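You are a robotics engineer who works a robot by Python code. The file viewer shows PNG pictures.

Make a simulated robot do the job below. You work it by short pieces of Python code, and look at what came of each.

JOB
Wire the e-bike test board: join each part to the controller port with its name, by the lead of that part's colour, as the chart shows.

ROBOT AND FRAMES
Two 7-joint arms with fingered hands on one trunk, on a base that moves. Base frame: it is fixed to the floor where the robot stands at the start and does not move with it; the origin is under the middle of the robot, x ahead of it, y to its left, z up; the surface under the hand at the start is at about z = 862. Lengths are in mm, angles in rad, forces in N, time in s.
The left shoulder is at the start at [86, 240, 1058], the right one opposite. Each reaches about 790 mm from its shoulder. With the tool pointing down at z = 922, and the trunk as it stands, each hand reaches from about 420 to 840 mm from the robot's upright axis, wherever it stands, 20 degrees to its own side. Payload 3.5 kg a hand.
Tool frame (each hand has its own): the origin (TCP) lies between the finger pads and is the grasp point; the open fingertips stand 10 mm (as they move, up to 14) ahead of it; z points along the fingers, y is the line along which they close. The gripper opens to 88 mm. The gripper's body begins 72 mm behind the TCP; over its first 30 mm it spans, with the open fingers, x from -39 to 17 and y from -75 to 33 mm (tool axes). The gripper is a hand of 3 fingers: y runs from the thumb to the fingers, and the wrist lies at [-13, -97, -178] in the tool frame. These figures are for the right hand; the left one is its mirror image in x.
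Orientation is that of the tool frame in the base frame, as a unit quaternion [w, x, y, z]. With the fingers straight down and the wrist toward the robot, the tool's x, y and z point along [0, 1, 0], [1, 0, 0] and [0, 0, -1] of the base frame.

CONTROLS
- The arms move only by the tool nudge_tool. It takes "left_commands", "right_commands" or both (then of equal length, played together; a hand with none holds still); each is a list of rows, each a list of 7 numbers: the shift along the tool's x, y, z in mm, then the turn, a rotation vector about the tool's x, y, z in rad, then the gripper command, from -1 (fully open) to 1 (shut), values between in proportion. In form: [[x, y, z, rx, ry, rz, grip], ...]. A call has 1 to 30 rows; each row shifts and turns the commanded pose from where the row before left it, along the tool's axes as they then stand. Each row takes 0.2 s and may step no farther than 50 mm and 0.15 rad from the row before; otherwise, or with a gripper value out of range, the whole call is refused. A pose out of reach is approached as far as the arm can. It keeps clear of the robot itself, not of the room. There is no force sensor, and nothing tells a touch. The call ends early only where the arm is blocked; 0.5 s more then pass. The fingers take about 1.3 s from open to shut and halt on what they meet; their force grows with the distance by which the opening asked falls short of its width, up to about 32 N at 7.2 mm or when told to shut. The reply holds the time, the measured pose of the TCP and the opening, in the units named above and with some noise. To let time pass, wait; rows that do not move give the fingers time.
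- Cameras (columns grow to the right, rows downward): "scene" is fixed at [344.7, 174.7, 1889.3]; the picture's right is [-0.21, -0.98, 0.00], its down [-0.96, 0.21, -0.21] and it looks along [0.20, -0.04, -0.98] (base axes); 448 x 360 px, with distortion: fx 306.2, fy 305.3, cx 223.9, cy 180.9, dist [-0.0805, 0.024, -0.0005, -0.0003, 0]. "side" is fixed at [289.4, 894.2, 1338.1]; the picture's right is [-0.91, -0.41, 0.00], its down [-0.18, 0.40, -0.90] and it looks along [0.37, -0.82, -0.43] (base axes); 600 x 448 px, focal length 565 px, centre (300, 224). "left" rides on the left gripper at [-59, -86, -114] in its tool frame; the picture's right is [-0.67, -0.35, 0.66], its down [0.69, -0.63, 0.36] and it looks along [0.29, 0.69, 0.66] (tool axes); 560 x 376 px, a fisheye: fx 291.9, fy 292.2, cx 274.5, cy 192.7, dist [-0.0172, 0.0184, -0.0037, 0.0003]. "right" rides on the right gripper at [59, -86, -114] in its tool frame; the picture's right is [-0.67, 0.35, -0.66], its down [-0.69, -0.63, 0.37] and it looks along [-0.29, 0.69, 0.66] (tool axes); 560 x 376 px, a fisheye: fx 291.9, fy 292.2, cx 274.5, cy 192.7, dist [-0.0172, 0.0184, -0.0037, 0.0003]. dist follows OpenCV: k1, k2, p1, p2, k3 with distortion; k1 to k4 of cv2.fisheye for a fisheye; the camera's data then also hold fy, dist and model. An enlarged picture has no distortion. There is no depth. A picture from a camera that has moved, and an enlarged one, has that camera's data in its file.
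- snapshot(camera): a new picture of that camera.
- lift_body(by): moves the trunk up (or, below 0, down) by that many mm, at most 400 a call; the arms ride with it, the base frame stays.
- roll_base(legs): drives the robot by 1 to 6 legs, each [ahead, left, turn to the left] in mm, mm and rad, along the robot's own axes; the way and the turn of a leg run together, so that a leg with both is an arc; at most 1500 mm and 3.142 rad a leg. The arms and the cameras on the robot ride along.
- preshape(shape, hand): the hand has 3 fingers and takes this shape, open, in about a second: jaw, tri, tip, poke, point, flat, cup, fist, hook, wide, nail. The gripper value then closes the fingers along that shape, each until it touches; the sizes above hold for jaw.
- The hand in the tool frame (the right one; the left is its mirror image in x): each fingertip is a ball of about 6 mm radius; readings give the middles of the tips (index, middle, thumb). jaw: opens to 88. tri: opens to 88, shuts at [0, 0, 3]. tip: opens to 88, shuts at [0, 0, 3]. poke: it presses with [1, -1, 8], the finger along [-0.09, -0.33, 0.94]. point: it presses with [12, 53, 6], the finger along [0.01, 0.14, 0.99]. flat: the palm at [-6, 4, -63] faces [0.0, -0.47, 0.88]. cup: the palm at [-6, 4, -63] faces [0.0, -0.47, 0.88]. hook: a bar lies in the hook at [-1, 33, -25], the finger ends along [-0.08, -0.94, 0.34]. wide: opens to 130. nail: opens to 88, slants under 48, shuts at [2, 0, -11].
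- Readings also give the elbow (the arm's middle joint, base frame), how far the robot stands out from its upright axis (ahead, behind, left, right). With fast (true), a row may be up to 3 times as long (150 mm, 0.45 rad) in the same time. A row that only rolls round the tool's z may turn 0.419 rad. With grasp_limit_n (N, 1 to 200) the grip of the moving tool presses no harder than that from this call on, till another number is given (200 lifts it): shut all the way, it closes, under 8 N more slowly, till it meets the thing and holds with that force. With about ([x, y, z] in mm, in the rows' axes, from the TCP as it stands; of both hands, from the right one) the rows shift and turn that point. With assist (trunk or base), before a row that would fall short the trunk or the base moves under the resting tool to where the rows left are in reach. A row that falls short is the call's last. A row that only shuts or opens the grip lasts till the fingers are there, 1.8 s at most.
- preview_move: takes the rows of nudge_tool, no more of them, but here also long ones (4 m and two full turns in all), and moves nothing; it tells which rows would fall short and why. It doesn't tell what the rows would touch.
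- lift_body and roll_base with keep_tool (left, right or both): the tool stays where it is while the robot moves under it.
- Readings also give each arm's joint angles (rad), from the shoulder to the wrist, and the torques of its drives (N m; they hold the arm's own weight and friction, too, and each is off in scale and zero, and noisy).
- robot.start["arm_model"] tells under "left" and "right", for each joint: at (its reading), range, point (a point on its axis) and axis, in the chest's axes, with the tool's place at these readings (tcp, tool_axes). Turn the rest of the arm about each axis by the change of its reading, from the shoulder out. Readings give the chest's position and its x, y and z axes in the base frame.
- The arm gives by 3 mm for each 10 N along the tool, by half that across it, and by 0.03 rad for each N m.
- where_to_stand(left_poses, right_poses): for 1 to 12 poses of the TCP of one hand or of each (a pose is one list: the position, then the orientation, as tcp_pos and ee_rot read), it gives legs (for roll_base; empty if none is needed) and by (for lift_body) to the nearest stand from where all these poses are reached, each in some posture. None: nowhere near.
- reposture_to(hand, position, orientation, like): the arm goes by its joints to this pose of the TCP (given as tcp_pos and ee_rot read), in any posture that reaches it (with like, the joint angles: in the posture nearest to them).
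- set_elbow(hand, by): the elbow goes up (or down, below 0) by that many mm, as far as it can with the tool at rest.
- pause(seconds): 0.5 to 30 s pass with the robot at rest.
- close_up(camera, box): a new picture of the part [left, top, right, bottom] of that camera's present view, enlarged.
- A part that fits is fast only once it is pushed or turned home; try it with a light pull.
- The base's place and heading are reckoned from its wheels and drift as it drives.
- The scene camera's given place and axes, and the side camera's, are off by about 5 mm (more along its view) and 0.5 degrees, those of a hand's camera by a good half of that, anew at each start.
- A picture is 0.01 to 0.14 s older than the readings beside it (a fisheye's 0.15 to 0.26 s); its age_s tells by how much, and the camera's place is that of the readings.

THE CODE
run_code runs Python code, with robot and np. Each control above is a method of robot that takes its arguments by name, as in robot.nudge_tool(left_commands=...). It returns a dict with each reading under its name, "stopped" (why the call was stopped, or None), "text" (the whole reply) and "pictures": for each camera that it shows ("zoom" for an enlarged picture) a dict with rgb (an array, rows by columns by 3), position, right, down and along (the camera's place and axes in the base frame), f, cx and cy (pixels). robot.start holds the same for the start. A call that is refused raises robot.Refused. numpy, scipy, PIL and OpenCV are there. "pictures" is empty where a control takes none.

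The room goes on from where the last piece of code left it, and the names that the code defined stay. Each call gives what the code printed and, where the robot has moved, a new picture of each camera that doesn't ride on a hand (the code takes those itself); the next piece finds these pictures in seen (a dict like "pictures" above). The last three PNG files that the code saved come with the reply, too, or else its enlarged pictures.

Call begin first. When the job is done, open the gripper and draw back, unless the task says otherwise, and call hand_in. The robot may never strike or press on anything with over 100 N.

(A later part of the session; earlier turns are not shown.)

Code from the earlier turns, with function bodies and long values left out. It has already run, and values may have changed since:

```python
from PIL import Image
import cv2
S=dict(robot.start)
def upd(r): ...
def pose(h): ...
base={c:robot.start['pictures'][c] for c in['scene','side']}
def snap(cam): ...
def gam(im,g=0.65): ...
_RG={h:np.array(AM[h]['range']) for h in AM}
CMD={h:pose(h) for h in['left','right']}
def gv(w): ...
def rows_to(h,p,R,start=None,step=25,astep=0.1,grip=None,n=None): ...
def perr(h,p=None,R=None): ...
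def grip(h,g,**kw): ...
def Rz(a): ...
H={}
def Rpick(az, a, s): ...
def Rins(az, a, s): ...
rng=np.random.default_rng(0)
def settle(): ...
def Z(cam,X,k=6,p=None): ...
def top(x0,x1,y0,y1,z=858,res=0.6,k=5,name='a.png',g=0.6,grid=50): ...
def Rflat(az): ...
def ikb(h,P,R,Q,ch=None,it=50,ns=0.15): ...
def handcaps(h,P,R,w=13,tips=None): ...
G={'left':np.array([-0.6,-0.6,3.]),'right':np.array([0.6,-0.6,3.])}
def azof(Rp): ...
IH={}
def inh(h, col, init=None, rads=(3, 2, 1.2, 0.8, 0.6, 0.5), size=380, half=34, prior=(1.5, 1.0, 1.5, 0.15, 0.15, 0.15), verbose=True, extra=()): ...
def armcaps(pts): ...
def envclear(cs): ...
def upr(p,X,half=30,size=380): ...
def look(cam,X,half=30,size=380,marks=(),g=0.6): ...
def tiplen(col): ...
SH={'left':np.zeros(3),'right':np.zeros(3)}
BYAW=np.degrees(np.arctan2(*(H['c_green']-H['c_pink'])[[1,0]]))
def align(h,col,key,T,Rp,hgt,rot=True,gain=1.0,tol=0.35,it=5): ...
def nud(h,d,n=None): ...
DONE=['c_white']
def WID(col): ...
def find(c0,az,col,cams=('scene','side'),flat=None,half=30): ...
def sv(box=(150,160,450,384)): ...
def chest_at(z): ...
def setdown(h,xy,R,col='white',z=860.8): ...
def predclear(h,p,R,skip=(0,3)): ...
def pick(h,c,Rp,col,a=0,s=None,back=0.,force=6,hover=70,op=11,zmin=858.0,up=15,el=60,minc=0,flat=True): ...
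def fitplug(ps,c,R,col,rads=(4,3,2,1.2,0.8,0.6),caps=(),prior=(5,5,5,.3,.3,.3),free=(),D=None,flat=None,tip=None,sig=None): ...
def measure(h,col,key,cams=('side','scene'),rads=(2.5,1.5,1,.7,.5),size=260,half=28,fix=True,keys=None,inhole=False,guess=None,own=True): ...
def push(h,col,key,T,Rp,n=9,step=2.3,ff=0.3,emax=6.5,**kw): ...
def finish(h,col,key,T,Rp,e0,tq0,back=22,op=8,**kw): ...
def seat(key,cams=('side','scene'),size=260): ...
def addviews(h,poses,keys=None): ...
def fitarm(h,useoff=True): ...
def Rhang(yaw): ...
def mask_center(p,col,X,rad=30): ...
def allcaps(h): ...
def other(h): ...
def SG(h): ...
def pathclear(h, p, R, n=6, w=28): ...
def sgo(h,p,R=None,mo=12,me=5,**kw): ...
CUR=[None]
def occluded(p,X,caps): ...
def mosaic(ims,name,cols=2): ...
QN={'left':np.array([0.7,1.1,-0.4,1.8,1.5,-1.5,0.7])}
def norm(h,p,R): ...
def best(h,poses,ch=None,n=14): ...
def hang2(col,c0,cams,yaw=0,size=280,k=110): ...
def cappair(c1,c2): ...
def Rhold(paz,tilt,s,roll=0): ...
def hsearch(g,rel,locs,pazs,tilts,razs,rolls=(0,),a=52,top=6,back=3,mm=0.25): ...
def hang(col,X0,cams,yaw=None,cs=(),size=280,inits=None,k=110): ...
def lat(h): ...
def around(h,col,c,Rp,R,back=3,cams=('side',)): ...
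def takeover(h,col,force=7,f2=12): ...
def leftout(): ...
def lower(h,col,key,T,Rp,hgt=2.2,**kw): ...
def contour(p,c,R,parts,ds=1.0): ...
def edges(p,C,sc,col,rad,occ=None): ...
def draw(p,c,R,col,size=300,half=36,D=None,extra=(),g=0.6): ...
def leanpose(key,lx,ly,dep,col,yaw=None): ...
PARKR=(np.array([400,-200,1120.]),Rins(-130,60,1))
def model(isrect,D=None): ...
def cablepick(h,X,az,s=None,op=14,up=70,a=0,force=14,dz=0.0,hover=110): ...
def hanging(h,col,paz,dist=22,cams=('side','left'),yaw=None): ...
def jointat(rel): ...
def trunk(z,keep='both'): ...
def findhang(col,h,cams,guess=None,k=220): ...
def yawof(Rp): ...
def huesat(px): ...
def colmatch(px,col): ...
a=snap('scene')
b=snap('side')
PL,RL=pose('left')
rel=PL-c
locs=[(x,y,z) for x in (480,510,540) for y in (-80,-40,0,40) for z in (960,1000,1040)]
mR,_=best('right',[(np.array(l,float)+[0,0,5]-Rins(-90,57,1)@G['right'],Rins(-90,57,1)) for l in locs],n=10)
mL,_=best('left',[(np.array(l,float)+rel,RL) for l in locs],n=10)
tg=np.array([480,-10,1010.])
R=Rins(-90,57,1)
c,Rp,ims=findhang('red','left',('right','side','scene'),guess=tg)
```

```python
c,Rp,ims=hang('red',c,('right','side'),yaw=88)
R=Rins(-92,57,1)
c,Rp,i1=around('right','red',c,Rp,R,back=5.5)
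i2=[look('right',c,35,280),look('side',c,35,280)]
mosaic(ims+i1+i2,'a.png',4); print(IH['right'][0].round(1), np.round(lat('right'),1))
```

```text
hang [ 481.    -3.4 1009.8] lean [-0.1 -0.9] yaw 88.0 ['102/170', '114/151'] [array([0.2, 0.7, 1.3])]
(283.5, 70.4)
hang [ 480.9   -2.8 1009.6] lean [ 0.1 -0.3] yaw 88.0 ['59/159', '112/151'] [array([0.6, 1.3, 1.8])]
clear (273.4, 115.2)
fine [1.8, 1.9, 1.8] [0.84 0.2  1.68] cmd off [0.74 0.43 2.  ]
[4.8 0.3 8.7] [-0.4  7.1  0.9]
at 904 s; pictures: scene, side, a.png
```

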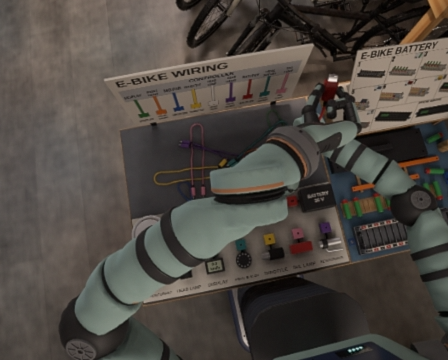

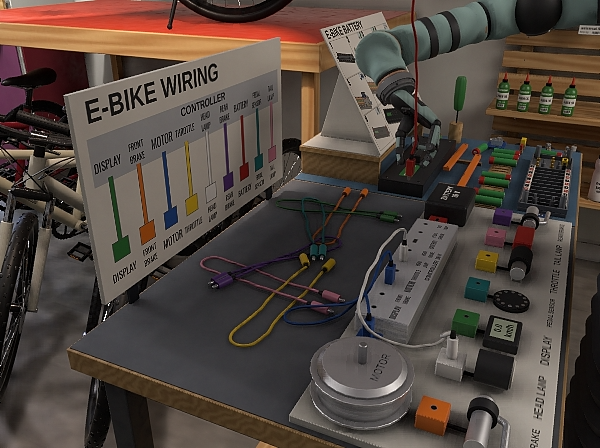

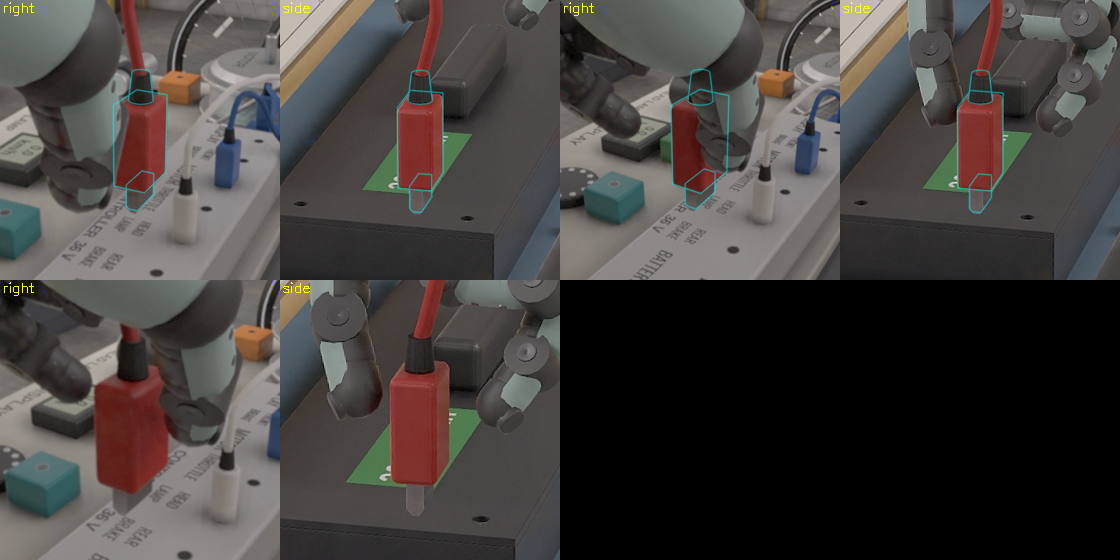

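```python
nud('right',[0,0,-1.6]); P,RR=pose('right'); IH['right']=(RR.T@(c-SH['right']-P),RR.T@Rp); print(np.round(lat('right'),1))
grip('right',1,grasp_limit_n=7); upd(robot.pause(seconds=1)); print(S['right_grip_width'])
grip('right',1,grasp_limit_n=16); upd(robot.pause(seconds=1))
i1=inh('right','red',size=300,prior=(1.5,.4,1.5,.1,.05,.1)); print(np.round(lat('right'),1))
mosaic([i1,look('side',c,35,300)],'a.png',2)
```

```text
[0.5 4.5 0.8]
8.0
in tool [3.2 1.6 6.2] a=52.5 side=-7.2 tip [16.7 -1.2 23.8] ['90/162'] w 8.2 | world dir [ 0.12 -0.09 -0.99]
[-0.1  3.8  2.2]
at 910 s; pictures: scene, side, a.png
```

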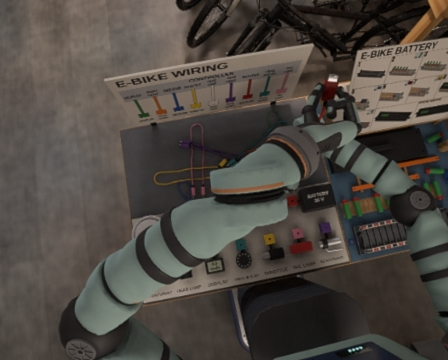

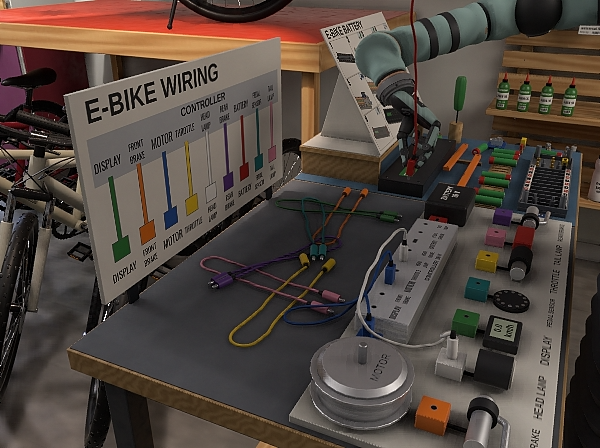

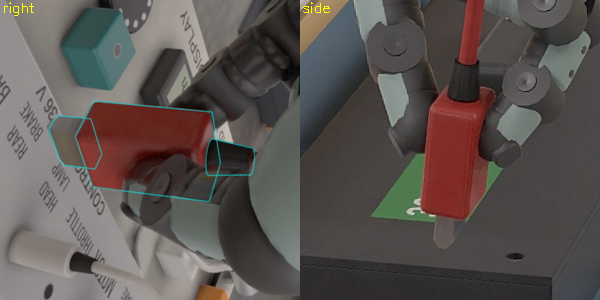

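```python
print(sgo('left',(570,90,1360),Rpick(-20,75,1),step=10))
P,RR=pose('right'); ct,Rt=IH['right']; T=P+SH['right']+RR@(ct+tiplen('red')*Rt[:,0])
print(sgo('right',CMD['right'][0]+(H['p_red']+[0,0,70]-T),step=10))
print(sgo('left',(600,150,1250),Rpick(-10,70,1),step=10)); settle()
CUR[0]='p_red'
T,Rp,ims=measure('right','red','p_red'); mosaic(ims,'a.png',3)
```

```text
(191.7, 311.2)
(209.1, 73.4)
(257.6, 230.6)
tip [-1.1 -2.9 69.7] lean [ 4.9 -4.9] 94/162 112/153 11/113 a=53 ct [4.5 0.7 5.9] sh [1.1 1.2 0.9][3] w 7.6 err [-0.3 -1.1  0.1] tq 12.5 yaw -4.4
at 925 s; pictures: scene, side, a.png
```

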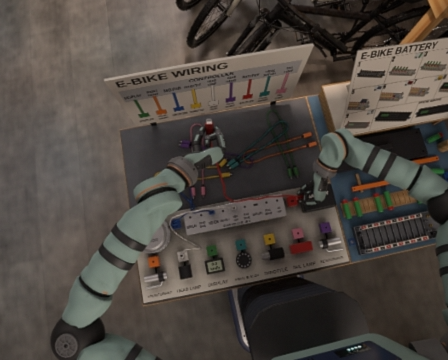

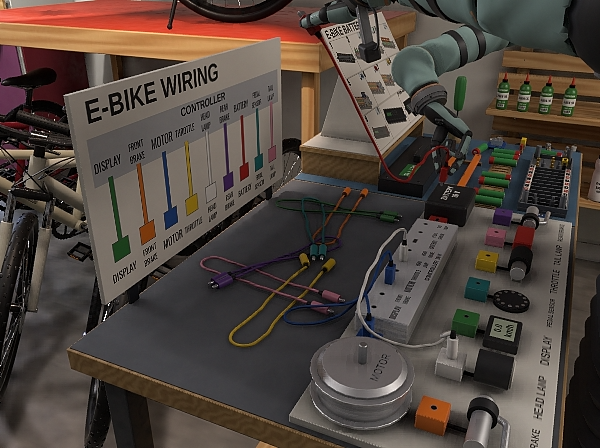

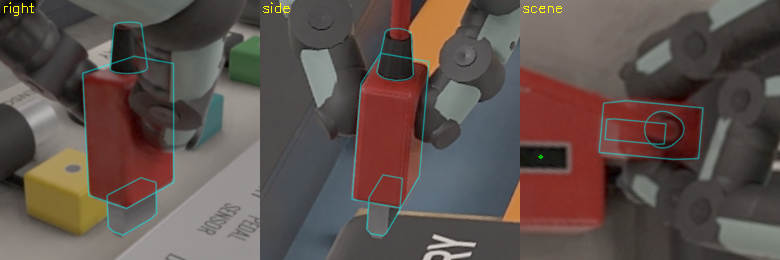

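```python
align('right','red','p_red',T,Rp,20); T,Rp,ims=measure('right','red','p_red')
P,RR=pose('right'); print(predclear('right',P-[0,0,29],RR))
mosaic(ims+[look('side',H['p_red']+[0,0,40],70,260),look('right',H['p_red']+[0,0,20],50,260)],'a.png',5)
```

```text
tip [-1.2 -0.7 19.8] lean [-0. -0.] 82/162 111/154 21/113 a=53 ct [3.7 0.7 3.4] sh [ 0.8  1.3 -0.4][3] w 7.6 err [ 0.2 -1.1 -2.1] tq 12.6 yaw -1.5
([(20.0, 'm', 'batt'), (21.0, 'm', 'batt'), (21.6, 'm', 'batt')], 0.59, 0.0)
at 931 s; pictures: scene, side, a.png
```

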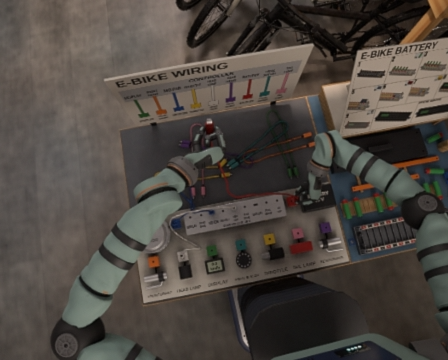

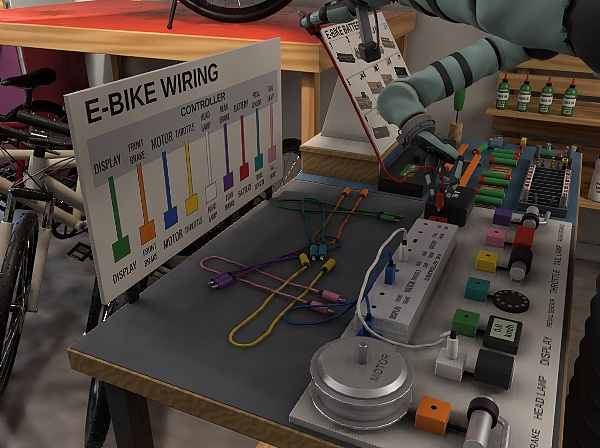

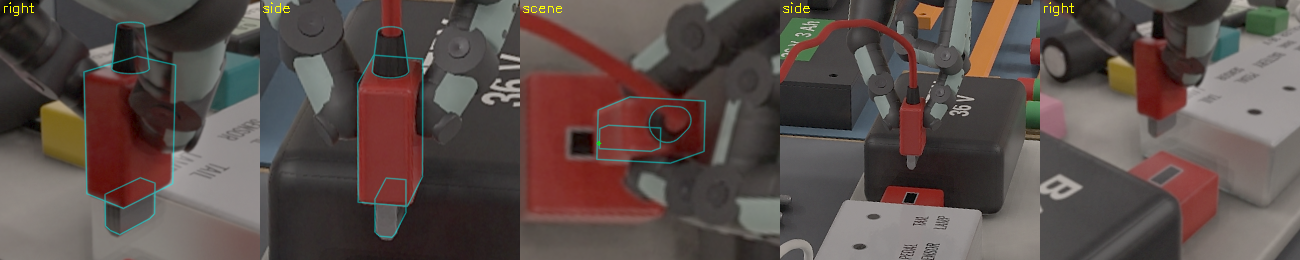

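```python
align('right','red','p_red',T,Rp,6); T,Rp,ims=measure('right','red','p_red')
T,Rp=lower('right','red','p_red',T,Rp); T,Rp,ims2=measure('right','red','p_red')
mosaic(ims+ims2,'a.png',3)
```

```text
tip [0.4 0.1 5.4] lean [-0.3  0. ] 67/162 109/153 24/113 a=53 ct [4.4 0.5 5.4] sh [0.4 0.6 1.3][2] w 7.6 err [ 0.9 -0.6 -2.2] tq 12.9 yaw -1.1
tip [0.1 1.4 2.7] lean [0.8 1.7] 50/162 106/155 15/115 a=55 ct [ 2.  -0.8  6.8] sh [0.4 0.1 0.8][2] w 7.8 err [-0.6 -2.1 -1.5] tq 13.0 yaw 0.7
tip [0.4 0.4 1.9] lean [0.6 1.9] 50/162 106/154 17/115 a=55 ct [ 2.7 -0.1  6.3] sh [-0.2  0.3 -0.1][2] w 7.8 err [ 1.1 -1.3 -0.9] tq 12.9 yaw 0.1
tip [0.4 0.5 1.9] lean [0.6 1.9] 50/162 103/154 13/115 a=55 ct [ 2.7 -0.1  6.3] sh [-0.3  0.3 -0.1][2] w 7.8 err [ 1.1 -1.3 -0.9] tq 12.9 yaw 0.2
at 938 s; pictures: scene, side, a.png
```

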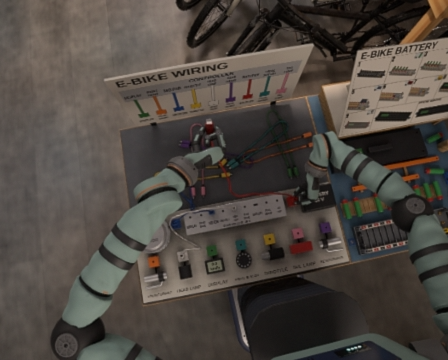

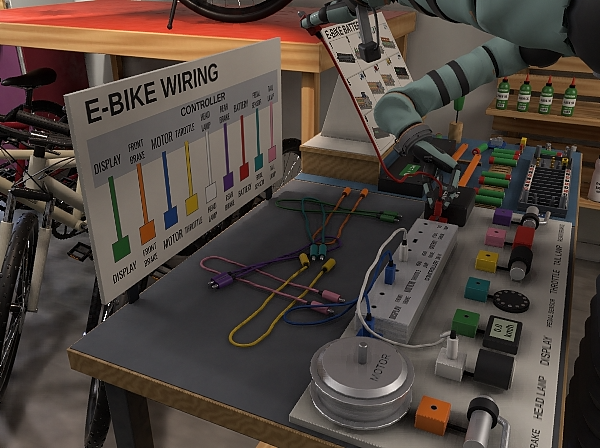

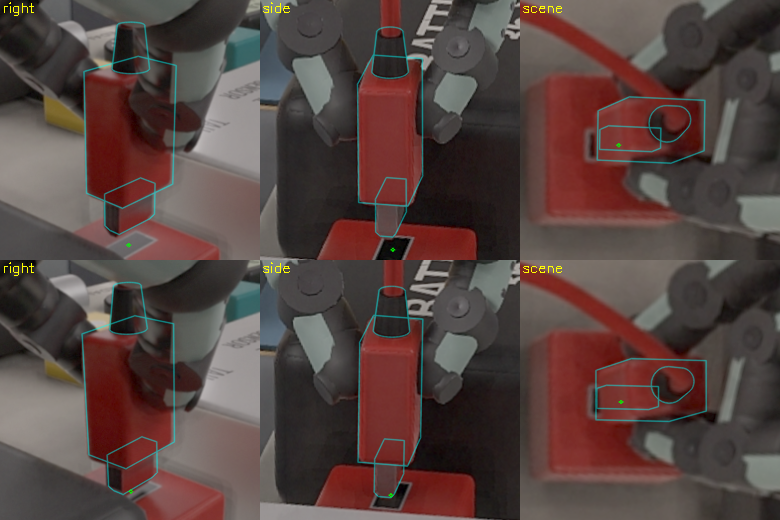

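```python
grip('right',1,grasp_limit_n=18); e0=perr('right')[0][2]
T,Rp,al=push('right','red','p_red',T,Rp,n=10,emax=8)
mosaic(al[0]+al[len(al)//2]+al[-1],'a.png',3)
```

```text
tip [-0.5  0.5 -0.6] lean [0.3 1.9] 45/162 97/154 20/115 a=55 ct [2.8 0.4 5.7] sh [0.5 0.3 0.1][2] w 7.2 err [ 0.2 -0.5 -0.5] tq 12.1 yaw 0.3
tip [-0.4  1.4 -1.4] lean [-0.   5.7] 40/160 104/154 28/118 a=59 ct [1.1 2.1 5.8] sh [ 1.4  0.8 -0.4][] w 7.2 err [ 1.  -2.4 -0.9] tq 11.9 yaw -0.2
tip [ 0.   0.1 -2. ] lean [2.1 1.2] 36/163 91/154 19/113 a=54 ct [ 2.9 -0.   5.6] sh [1.1 0.8 0. ][] w 6.4 err [-1.2 -2.1  0.1] tq 11.4 yaw -0.1
tip [-0.   0.  -2.7] lean [ 0.9 -0.7] 42/162 78/152 21/117 a=52 ct [3.1 1.1 5.5] sh [1.  0.7 0.1][] w 6.4 err [ 0.  -2.   1.5] tq 10.4 yaw -3.2
tip [ 0.1 -0.1 -4. ] lean [ 1.1 -2.6] 34/164 69/151 17/114 a=50 ct [2.7 0.7 5.4] sh [0.2 0.2 0.5][] w 6.5 err [ 0.3 -1.7  1.8] tq 9.7 yaw -2.8
tip [ 0.  -0.1 -4.8] lean [ 1.5 -2. ] 30/164 69/151 14/115 a=51 ct [1.5 0.9 4. ] sh [ 1.1  0.5 -0.4][] w 6.5 err [-0.9 -1.8  2.4] tq 8.3 yaw -2.4
tip [ 0.1  0.  -8.7] lean [ 0.8 -0. ] 29/163 59/153 19/112 a=53 ct [2.6 1.3 5.1] sh [ 1.3  0.6 -0.7][] w 6.5 err [-0.7 -1.7  2.5] tq 9.5 yaw -1.5
depth 8.7 of 9.0
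at 949 s; pictures: scene, side, a.png
```

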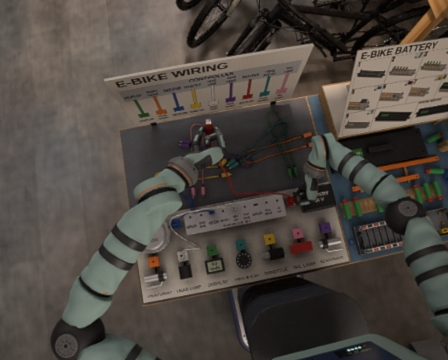

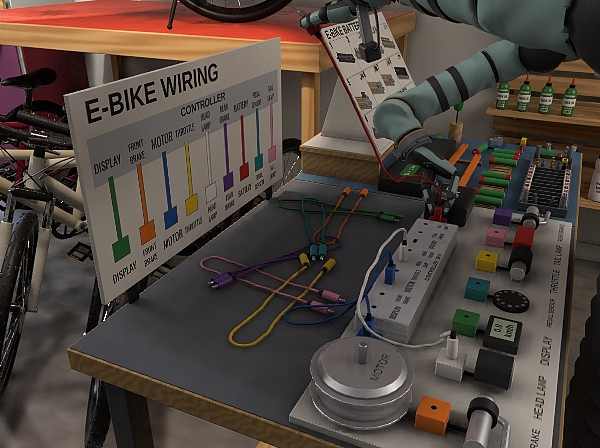

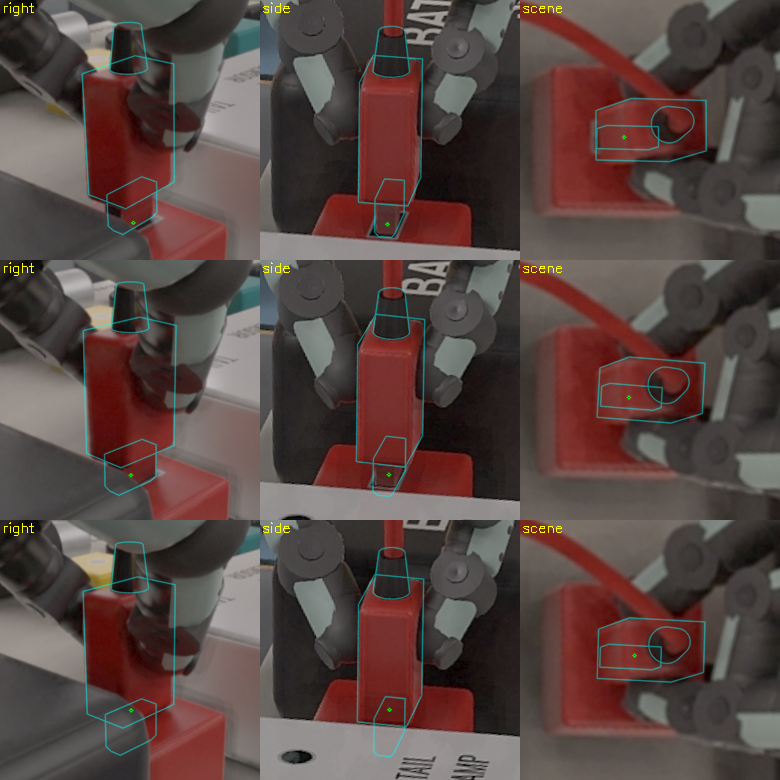

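```python
ok,ims=finish('right','red','p_red',T,Rp,e0,0,op=10)
print(ok,DONE)
if ok:
    ims+=seat('p_red'); CUR[0]=None
mosaic(ims,'a.png',5)
```

```text
pull test: tip [-0.4  0.3 -8.9] lean [-2.3  2.4] 38/161 56/152 25/116 a=55 ct [ 4.5 -0.4  6.3] sh [-0.5 -0.6  0.1][] w 6.3 err [-0.   0.5 -3. ] tq 14.5 yaw -4.0
True ['c_white', 'c_blue', 'p_blue', 'p_white', 'p_red']
p_red shoulder-hole [0.07 0.01 0.23] lean [-2.6  1.4] ['88/153', '27/114']
at 961 s; pictures: scene, side, a.png
```

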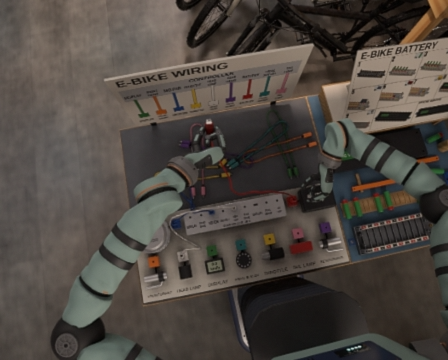

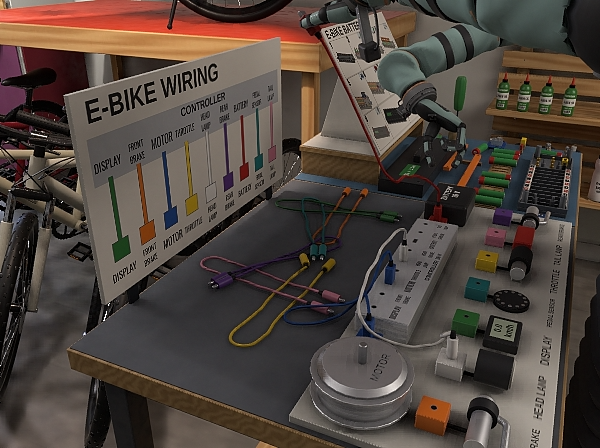

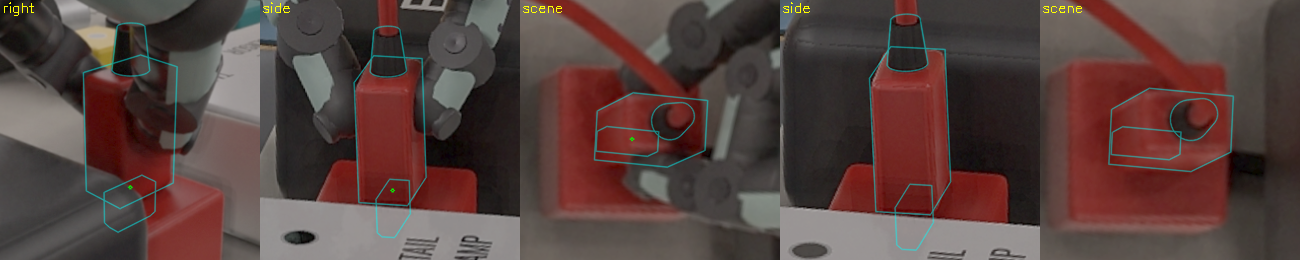

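```python
print(sgo('right',*PARKR))
i1=inh('left','red',size=300); print(np.round(lat('left'),1)); mosaic([i1],'a.png',1)
ct,Rt=IH['left']; a0=np.degrees(np.arctan2(Rt[2,0],abs(Rt[0,0]))); print(a0)
cand=[((x,y),az) for x in(690,720,745) for y in(0,40,90) for az in(-100,-85,-70,-55)]
for tz in (1185,1287):
    ch=chest_at(tz)
    m1,Q1=best('left',[(np.array([x,y,858.])-Rpick(az,a0,1)@G['left'],Rpick(az,a0,1)) for (x,y),az in cand],ch,n=8)
    m2,Q2=best('left',[(np.array([x,y,858.])-Rpick(az,50,-1)@G['left'],Rpick(az,50,-1)) for (x,y),az in cand],ch,n=8)
    print(tz,[(cd,round(a_,2),round(b_,2)) for cd,a_,b_ in zip(cand,m1,m2) if min(a_,b_)>0.1])
print(S['left_joint angles'])
```

```text
(295.8, 29.8)
in tool [-2.4 -0.3  2.6] a=24.5 side=1.2 tip [17.9  0.2 11.8] ['41/90'] w 16.2 | world dir [ 0.69 -0.15  0.71]
[-0.4 -1.8  0.3]
24.480452716985397
1185 []
1287 []
[1.234, 1.199, -1.035, 1.763, 1.789, -0.403, -1.344]
at 964 s; pictures: scene, side, a.png
```

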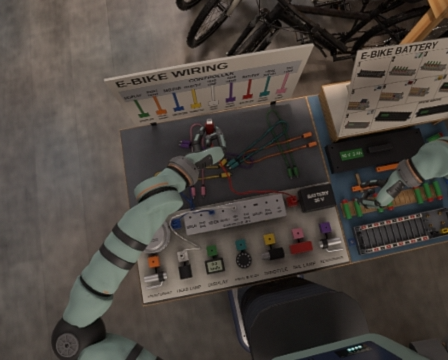

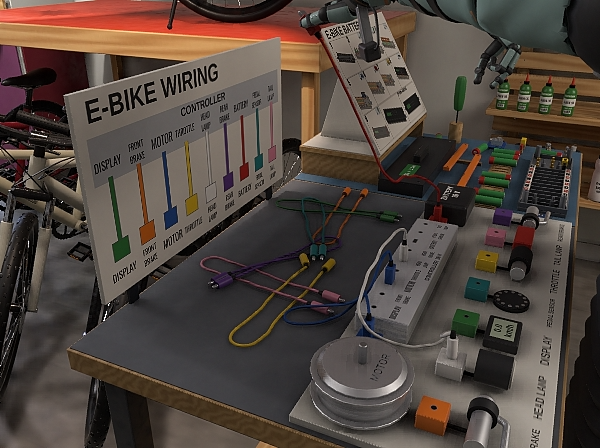

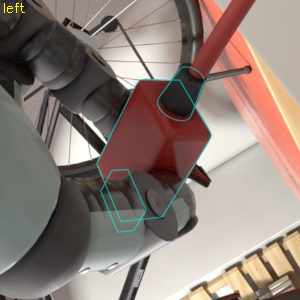

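```python
azs=list(range(-150,181,30))
for tz in (1100,1185):
  ch=chest_at(tz)
  for xy in((720,60),(680,0),(560,20)):
    for nm,a_,s_ in(('set',a0,1),('pick',50,-1)):
        m,Q=best('left',[(np.array([*xy,858.])-Rpick(az,a_,s_)@G['left'],Rpick(az,a_,s_)) for az in azs],ch,n=10)
        print(tz,xy,nm,' '.join('%d:%.2f'%(az,v) for az,v in zip(azs,m) if v>0))
```

```text
1100 (720, 60) set 0:0.61 30:0.96 60:0.80 90:0.40
1100 (720, 60) pick -90:0.26 -30:0.14 0:0.27
1100 (680, 0) set 0:0.90 30:0.93 60:0.78 90:0.49
1100 (680, 0) pick -90:0.37 -30:0.20 0:0.43
1100 (560, 20) set -90:0.22 -30:0.71 0:0.80 30:0.70 60:0.77 90:0.83 120:0.62 150:0.36
1100 (560, 20) pick -90:0.35 -60:0.33 -30:0.16 30:0.34
1185 (720, 60) set 
1185 (720, 60) pick -60:0.79 -30:0.05
1185 (680, 0) set 30:0.65 60:0.47
1185 (680, 0) pick -90:0.56 -60:0.25 -30:0.13
1185 (560, 20) set -60:0.38 -30:0.86 0:1.01 30:0.96 60:0.86 90:0.65 120:0.40
1185 (560, 20) pick -90:1.02 -60:0.54 -30:0.55
at 964 s; pictures: none, as the robot has not moved
```

```python
def opts(h,p,R,ch=None,n=30):
    sg=1 if h=='left' else -1
    Q=np.tile(QN[h],(n,1))+rng.normal(size=(n,7))*[.4,.5,.6,.3,.7,.4,1.2]
    Q,e,m,pts=ikb(h,np.tile(p,(n,1)),np.tile(R,(n,1,1)),np.clip(Q,*_RG[h].T),ch,it=40,ns=0.05)
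    out=[(round(float(m[i]),2),round(float(envclear(handcaps(h,p,R,24)[6+5:]+armcaps(pts[i]))),0),pts[i,3].round(0),Q[i].round(1)) for i in range(n) if e[i]<2 and Q[i,5]*sg<-0.1]
    return sorted(out,key=lambda o:-o[0])
for tz in(1100,1150):
  for xy,az in(((700,30),0),((700,30),-15),((720,60),-20),((690,20),15)):
    R=Rpick(az,50,-1); o=opts('left',np.array([*xy,858.])-R@G['left'],R,chest_at(tz)); print(tz,xy,az,o[:1],[x[:2] for x in o[1:8]])
```

```text
1100 (700, 30) 0 [(0.36, 34.0, array([ 376.,  144., 1048.]), array([ 1.6,  0.1, -1.6,  0.8,  1.2, -1.9, -2.6]))] [(0.36, 33.0), (0.36, 33.0), (0.33, 25.0), (0.33, 25.0), (0.32, 24.0), (0.32, 24.0), (0.32, 23.0)]
1100 (700, 30) -15 [(0.28, 24.0, array([ 392.,  203., 1069.]), array([ 1.7,  0.3, -1.6,  1.1,  1.1, -1.7, -2.7]))] [(0.27, -45.0), (0.26, 19.0), (0.26, 19.0), (0.26, -46.0), (0.25, 16.0), (0.24, 15.0), (0.21, 7.0)]
1100 (720, 60) -20 [(0.38, -46.0, array([317., 180., 909.]), array([ 1.1,  0. , -0.4,  1.1, -0.1, -1.6,  2.6]))] [(0.38, -49.0), (0.36, -50.0), (0.34, -52.0), (0.33, -42.0), (0.31, -40.0), (0.29, -54.0), (0.29, -39.0)]
1100 (690, 20) 15 [] []
1150 (700, 30) 0 [] []
1150 (700, 30) -15 [(0.22, 19.0, array([291., 130., 974.]), array([ 1. , -0.2, -0.2,  0.8, -0.4, -1.4,  2.8]))] [(0.22, 20.0), (0.21, 19.0), (0.19, 21.0), (0.18, 36.0), (0.17, 18.0), (0.17, 18.0), (0.17, 34.0)]
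1150 (720, 60) -20 [(0.35, -11.0, array([301., 164., 969.]), array([ 1. , -0.1, -0.3,  0.9, -0.3, -1.3,  2.6]))] [(0.29, -7.0), (0.28, -15.0), (0.26, -3.0), (0.26, -16.0), (0.25, -17.0), (0.24, -17.0), (0.23, -17.0)]
1150 (690, 20) 15 [] []
at 964 s; pictures: none, as the robot has not moved
```

```python
print(sgo('left',(630,80,1100),Rpick(0,45,1),step=12))
trunk(1100)
Rs=Rpick(0,a0+3,1)
print(sgo('left',(700,35,950),Rs,step=10)); settle()
i1=inh('left','red',size=300); print(S['left_joint angles'],S['left_elbow'])
Image.fromarray(sv()).save('b.png'); top(500,800,-150,200,res=0.6)
```

```text
(288.2, 173.5)
trunk z 1101.9
(291.0, 95.1)
in tool [-2.8  0.1  3.3] a=23.2 side=-0.0 tip [17.8  0.1 12.1] ['42/91'] w 15.7 | world dir [ 1.   -0.    0.07]
[1.635, 0.621, -1.157, 0.991, 2.056, -1.042, -0.853] [386.5, 293.1, 1103.1]
at 977 s; pictures: scene, side, b.png, a.png
```

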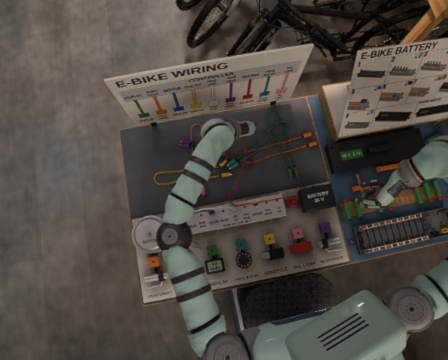

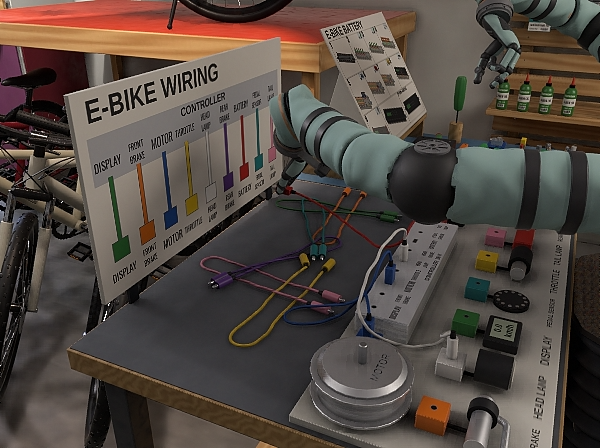

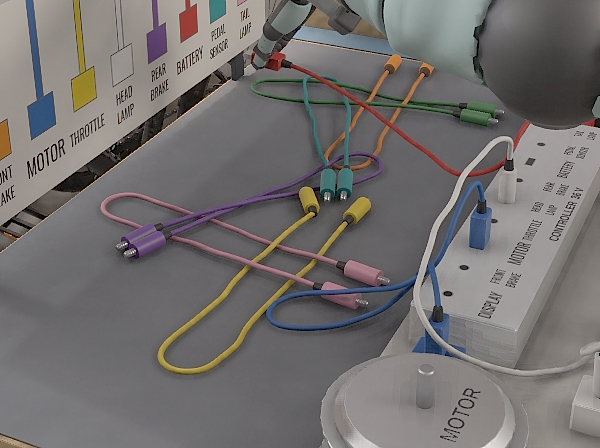

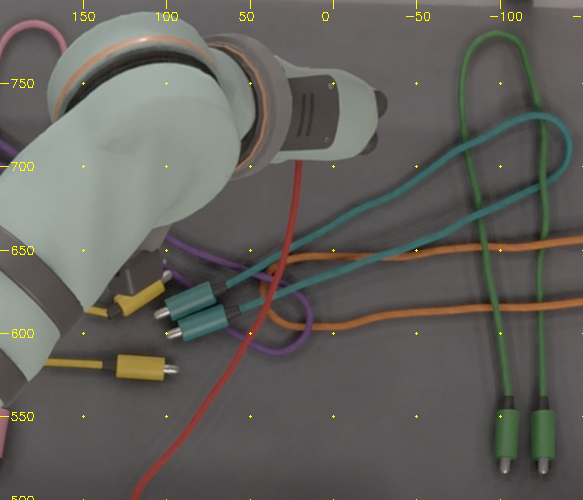

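```python
Rs=Rpick(0,23.2,1); print(sgo('left',(708,45,890),Rs,step=10))
setdown('left',(708,45),Rs,col='red',z=861.0)
print(sgo('left',(690,80,990),Rpick(0,15,1),step=12)); settle()
cA,RpA,ims=find((706,45),0,'red',cams=('side','left')); mosaic(ims,'a.png',2)
```

```text
(333.8, 59.7)
set [708.2  42.2 863.5]
(350.2, 81.6)
found red [713.2  37.5 854.7] az -82.5 pitch -12.5 roll -0.4 ['29/66', '26/99']
at 988 s; pictures: scene, side, a.png
```

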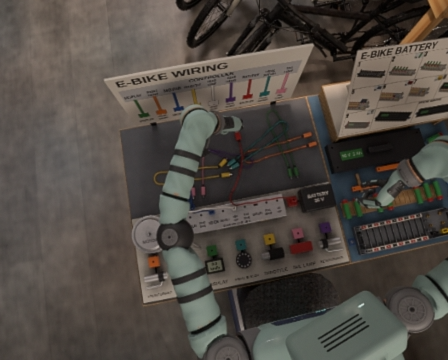

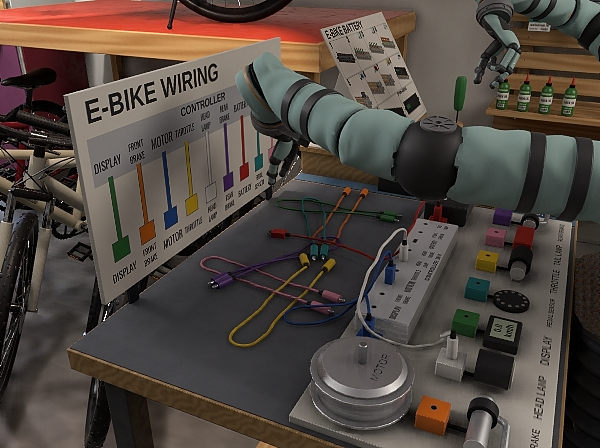

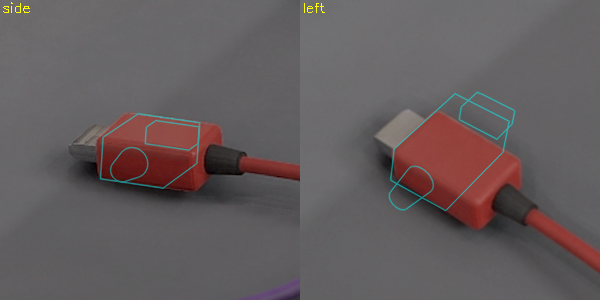

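```python
def find2(c0,az,col,cams,flat=True):
    z=(856.1 if col in('blue','red') else 857.15); c0=np.array([c0[0],c0[1],c0[2] if len(c0)>2 else z]); ps=[Z(cm,c0,k=6 if cm in base else 3.5) for cm in cams]
    c,Rp,info,_=fitplug(ps,c0,Rflat(az),col,rads=(4,3,2,1.2,.8,.6),flat=z if flat else None,prior=(5,5,3,.1,.2,.3),sig=[0 if cm in base else 0.7 for cm in cams]); print('found',col,c.round(1),'az %.1f pitch %.1f roll %.1f'%(azof(Rp),np.degrees(Rp[2,0]),np.degrees(Rp[2,1])),info)
    return c,Rp,[draw(upr(p,c,40,300),c,Rp,col,300,38) for p in ps]
cA,RpA,ims=find2((711,40),0,'red',('side','left')); mosaic(ims,'a.png',2)
print(sgo('left',(600,120,1100),Rpick(0,15,1)))
print(S['left_joint angles'])
for d in (1,-1):
    Q=np.array([S['left_joint angles']]); log=[]
    R0=Rpick(0,15,1); R1=Rpick(0,50,-1)
    for i in range(1,13):
        t=i/12; Ri=Rpick(0,15+35*t,1)@Rz(d*180*t); Q,e,m,pts=ikb('left',np.array([[600+40*t,120-60*t,1100-60*t]]),Ri[None],Q,it=15,ns=0.03); log.append((round(float(m[0]),2),round(float(e[0]),0)))
    print(d,log,Q.round(1),np.allclose(Ri,R1))
```

```text
found red [709.5  40.  856.1] az 4.0 pitch -0.4 roll -0.0 ['43/99', '57/113']
(322.1, 102.0)
[1.806, 1.011, -1.093, 1.332, 2.463, -1.499, -0.463]
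1 [(0.3, 0.0), (0.24, 0.0), (0.2, 0.0), (0.18, 0.0), (0.19, 0.0), (0.22, 0.0), (0.29, 0.0), (0.28, 0.0), (0.27, 0.0), (0.25, 0.0), (0.24, 0.0), (0.24, 0.0)] [[ 1.9  0.5 -1.4  1.4  1.8 -2.6 -2.2]] True
-1 [(0.65, 0.0), (0.83, 0.0), (0.7, 0.0), (0.61, 0.0), (0.56, 0.0), (0.56, 0.0), (0.59, 0.0), (0.25, 0.0), (0.0, 10.0), (0.0, 0.0), (0.02, 0.0), (0.0, 0.0)] [[ 1.3 -0.2 -0.2  1.4  0.2 -2.5  3. ]] True
at 990 s; pictures: scene, side, a.png
```

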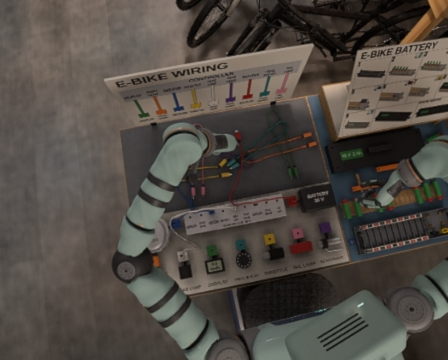

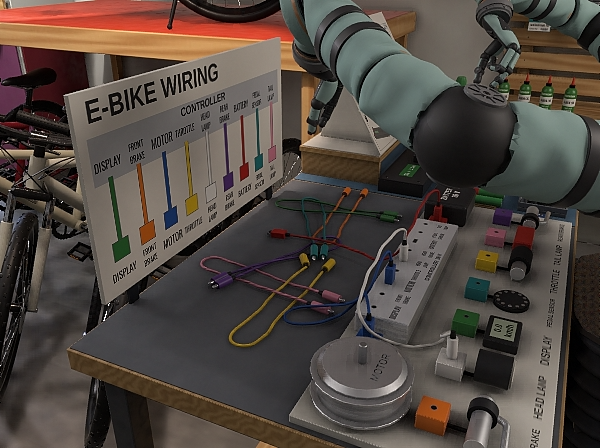

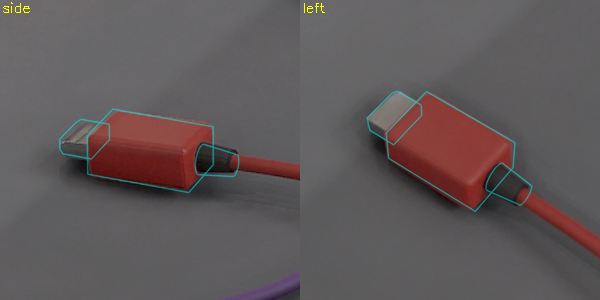

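```python
for t in(1/3,2/3,1):
    Ri=Rpick(4*t,15+35*t,1)@Rz(180*t); print(sgo('left',(600+70*t,120-70*t,1100-110*t),Ri),S['left_joint angles'],S['left_elbow'])
R=Rpick(4,50,-1); tg=cA-4*RpA[:,0]-R@G['left']; tg[2]=max(tg[2],860)
print(predclear('left',tg,R)); print(robot.preview_move(left_commands=rows_to('left',tg,R))['text'])
```

```text
(304.2, 139.5) [1.876, 0.639, -1.086, 0.871, 2.641, -2.182, -1.176] [384.5, 278.4, 1180.1]
(246.8, 122.9) [1.913, 0.4, -1.21, 0.833, 2.314, -2.457, -1.778] [388.1, 203.1, 1166.3]
(140.6, 111.6) [1.773, 0.325, -1.356, 1.136, 1.599, -2.464, -2.349] [390.8, 194.2, 1114.2]
([(34.0, 'fore', 'a_c_white'), (40.8, 'wr2', 'table'), (41.0, 'wrist', 'table')], 0.31, 0.0)
every row is in reach
left fingertips at the last pose, as now bent (base frame): [[705.0, 58.0, 856.0], [669.0, 33.0, 878.0], [707.0, 18.0, 857.0]]
at 998 s; pictures: scene, side
```

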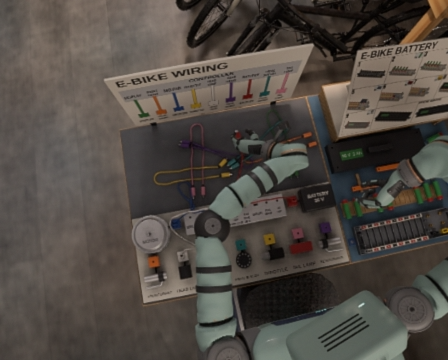

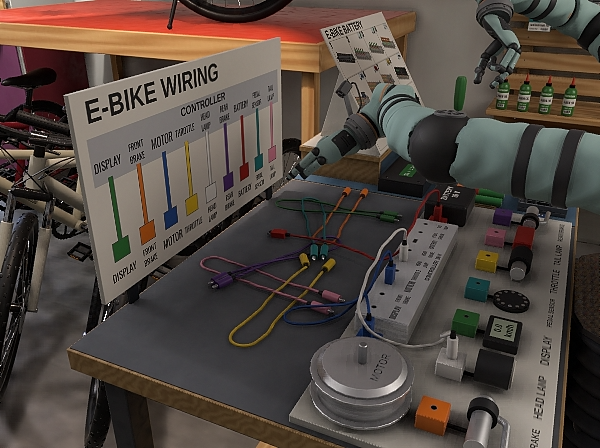

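```python
ims=pick('left',cA,RpA,'red',a=50,s=-1,back=3.5,force=16,el=0); print(np.round(lat('left'),1)); mosaic(ims,'a.png',2)
```

```text
([(37.0, 'fore', 'a_c_white'), (40.3, 'wr2', 'table'), (40.5, 'wrist', 'table')], 0.31, 0.0) [379.8, 149.3, 1078.0]
([(36.5, 'fore', 'a_c_white'), (40.3, 'wr2', 'table'), (40.5, 'wrist', 'table')], 0.31, 0.0) [367.3, 130.4, 1046.1]
refit [-4.6  5.7 -0. ] -4.7 ['50/109']
down: off [ 1.3 -0.   0.3] cmd [0.1 2.2 2. ] tips z [858.4 858.4]
w 15.9 15.9
in tool [-2.7  2.1  6.8] a=56.6 side=-2.7 tip [-15.    1.   25.4] ['62/102'] w 15.9 | world dir [ 0.99  0.02 -0.11]
[0.3 4.2 2.7]
at 1011 s; pictures: scene, side, a.png
```

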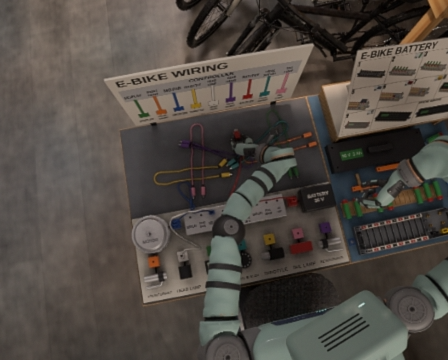

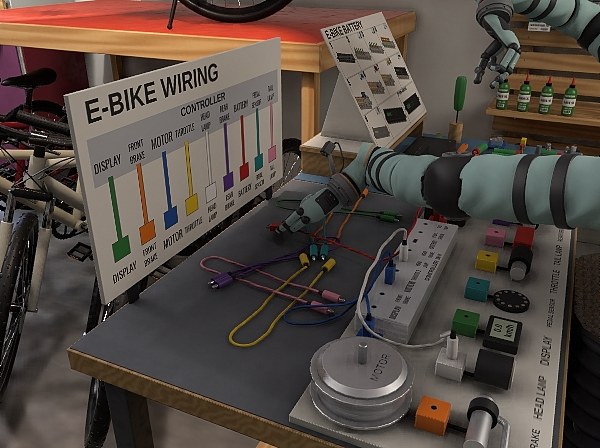

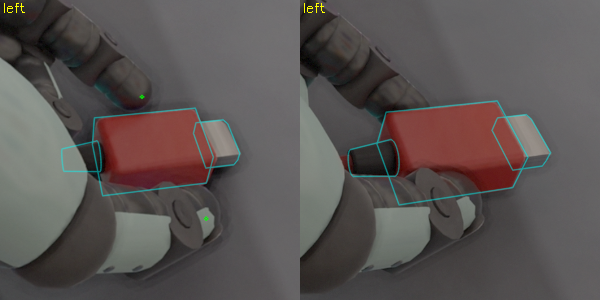

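```python
print(sgo('left',(680,50,960),step=10))
for t,p in((2/3,(640,60,1020)),(1/3,(590,60,1040)),(0,(540,50,1030))):
    Ri=Rpick(4*t,15+35*t,1)@Rz(180*t); print(sgo('left',p,Ri,step=12,astep=0.08),S['left_joint angles'],S['left_grip_width'])
trunk(1185)
def over(h,col,key,az,hgt=70,a=None):
    ct,Rt=IH[h]; d=Rt[:,0]; a=a or np.degrees(np.arctan2(d[2],abs(d[0]))); R=Rins(az,a,SG(h))
    p=H[key]+[0,0,hgt]-SH[h]-R@(ct+tiplen(col)*d); print(sgo(h,p,R,step=12,astep=0.08),S[h+'_joint angles']); settle(); CUR[0]=key
    print('at depth',predclear(h,p-[0,0,hgt+9],R))
i1=inh('left','red',size=260)
over('left','red','c_red',BYAW+90,60)
T,Rp,ims=measure('left','red','c_red'); mosaic(ims+[i1],'a.png',4); Image.fromarray(sv()).save('b.png')
```

```text
(153.4, 38.8)
(153.5, 99.5) [1.887, 0.37, -1.155, 0.852, 2.302, -2.512, -1.709] 15.6
(245.3, 134.9) [1.808, 0.654, -1.054, 1.117, 2.553, -2.061, -1.059] 15.1
(229.5, 144.4) [1.651, 0.97, -1.044, 1.705, 2.135, -1.283, -0.204] 15.1
trunk z 1180.9
in tool [-3.6  0.7  8.8] a=48.5 side=-7.9 tip [-18.3  -2.4  25.4] ['60/160'] w 15.1 | world dir [-0.45  0.14 -0.88]
(198.4, 92.1) [1.154, 0.983, -1.117, 2.271, 0.984, -1.03, 0.145]
at depth ([(41.3, 'm', 'ctrl'), (41.5, 'm', 'ctrl'), (42.3, 'm', 'ctrl')], 0.33, 0.0)
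tip [ 1.1  1.5 61.3] lean [6.1 5.6] 84/160 81/154 53/112 a=54 ct [-3.4 -1.5  6.5] sh [ 0.3  0.1 -0.1][3] w 15.0 err [ 0.9  0.5 -0.5] tq 14.4 yaw -0.3
at 1029 s; pictures: scene, side, a.png, b.png
```

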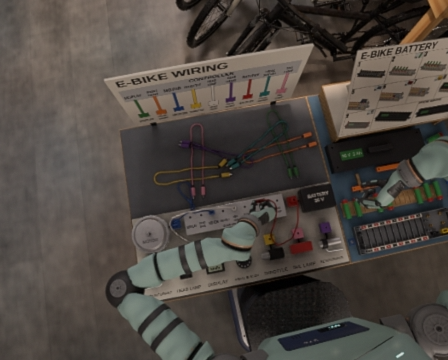

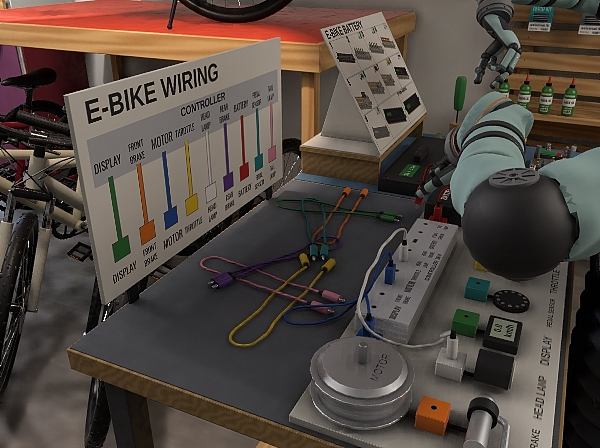

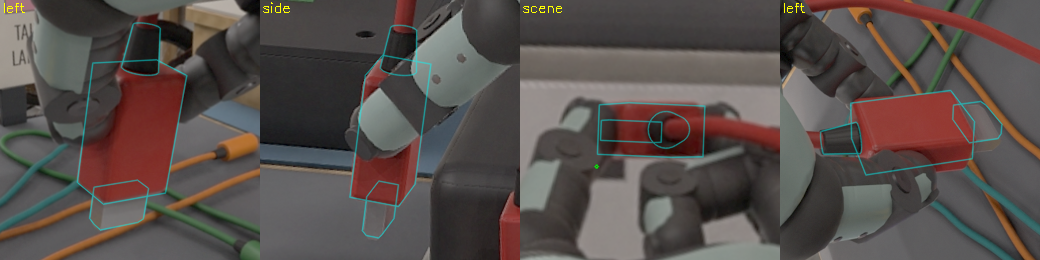

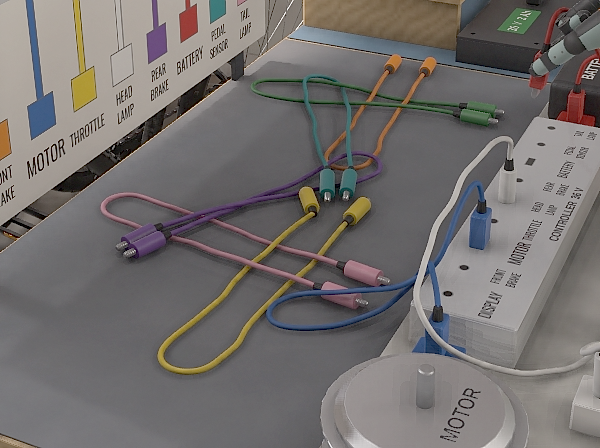

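```python
top(240,520,-200,130,z=885,res=0.5)
Image.fromarray(gam(snap('right'),0.6)).save('b.png')
```

```text
at 1029 s; pictures: a.png, b.png
```

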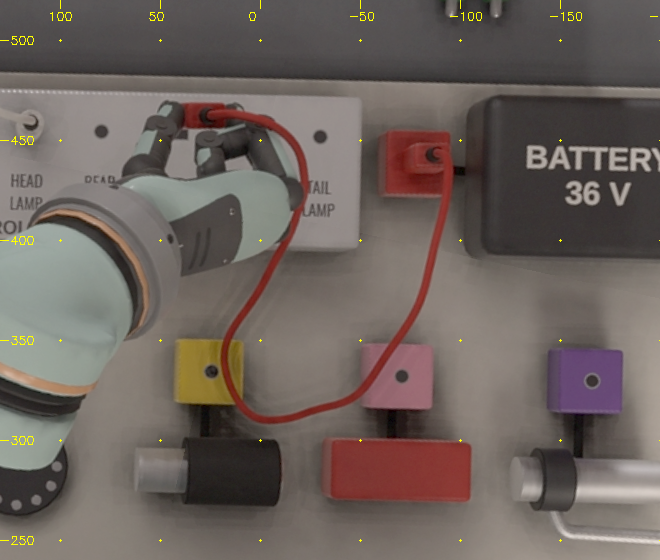

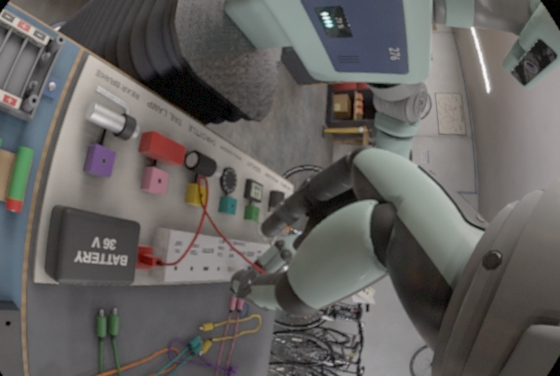

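```python
p0=CMD['left'][0].copy()
print(sgo('left',(520,50,1090),step=12)); print(sgo('left',(690,20,1070),step=12)); print(sgo('left',(690,10,930),step=12)); settle()
Image.fromarray(sv()).save('b.png'); top(380,780,-180,180,z=870,res=0.7)
```

```text
(198.7, 100.8)
(218.1, 112.6)
(283.7, 87.7)
at 1039 s; pictures: scene, side, b.png, a.png
```

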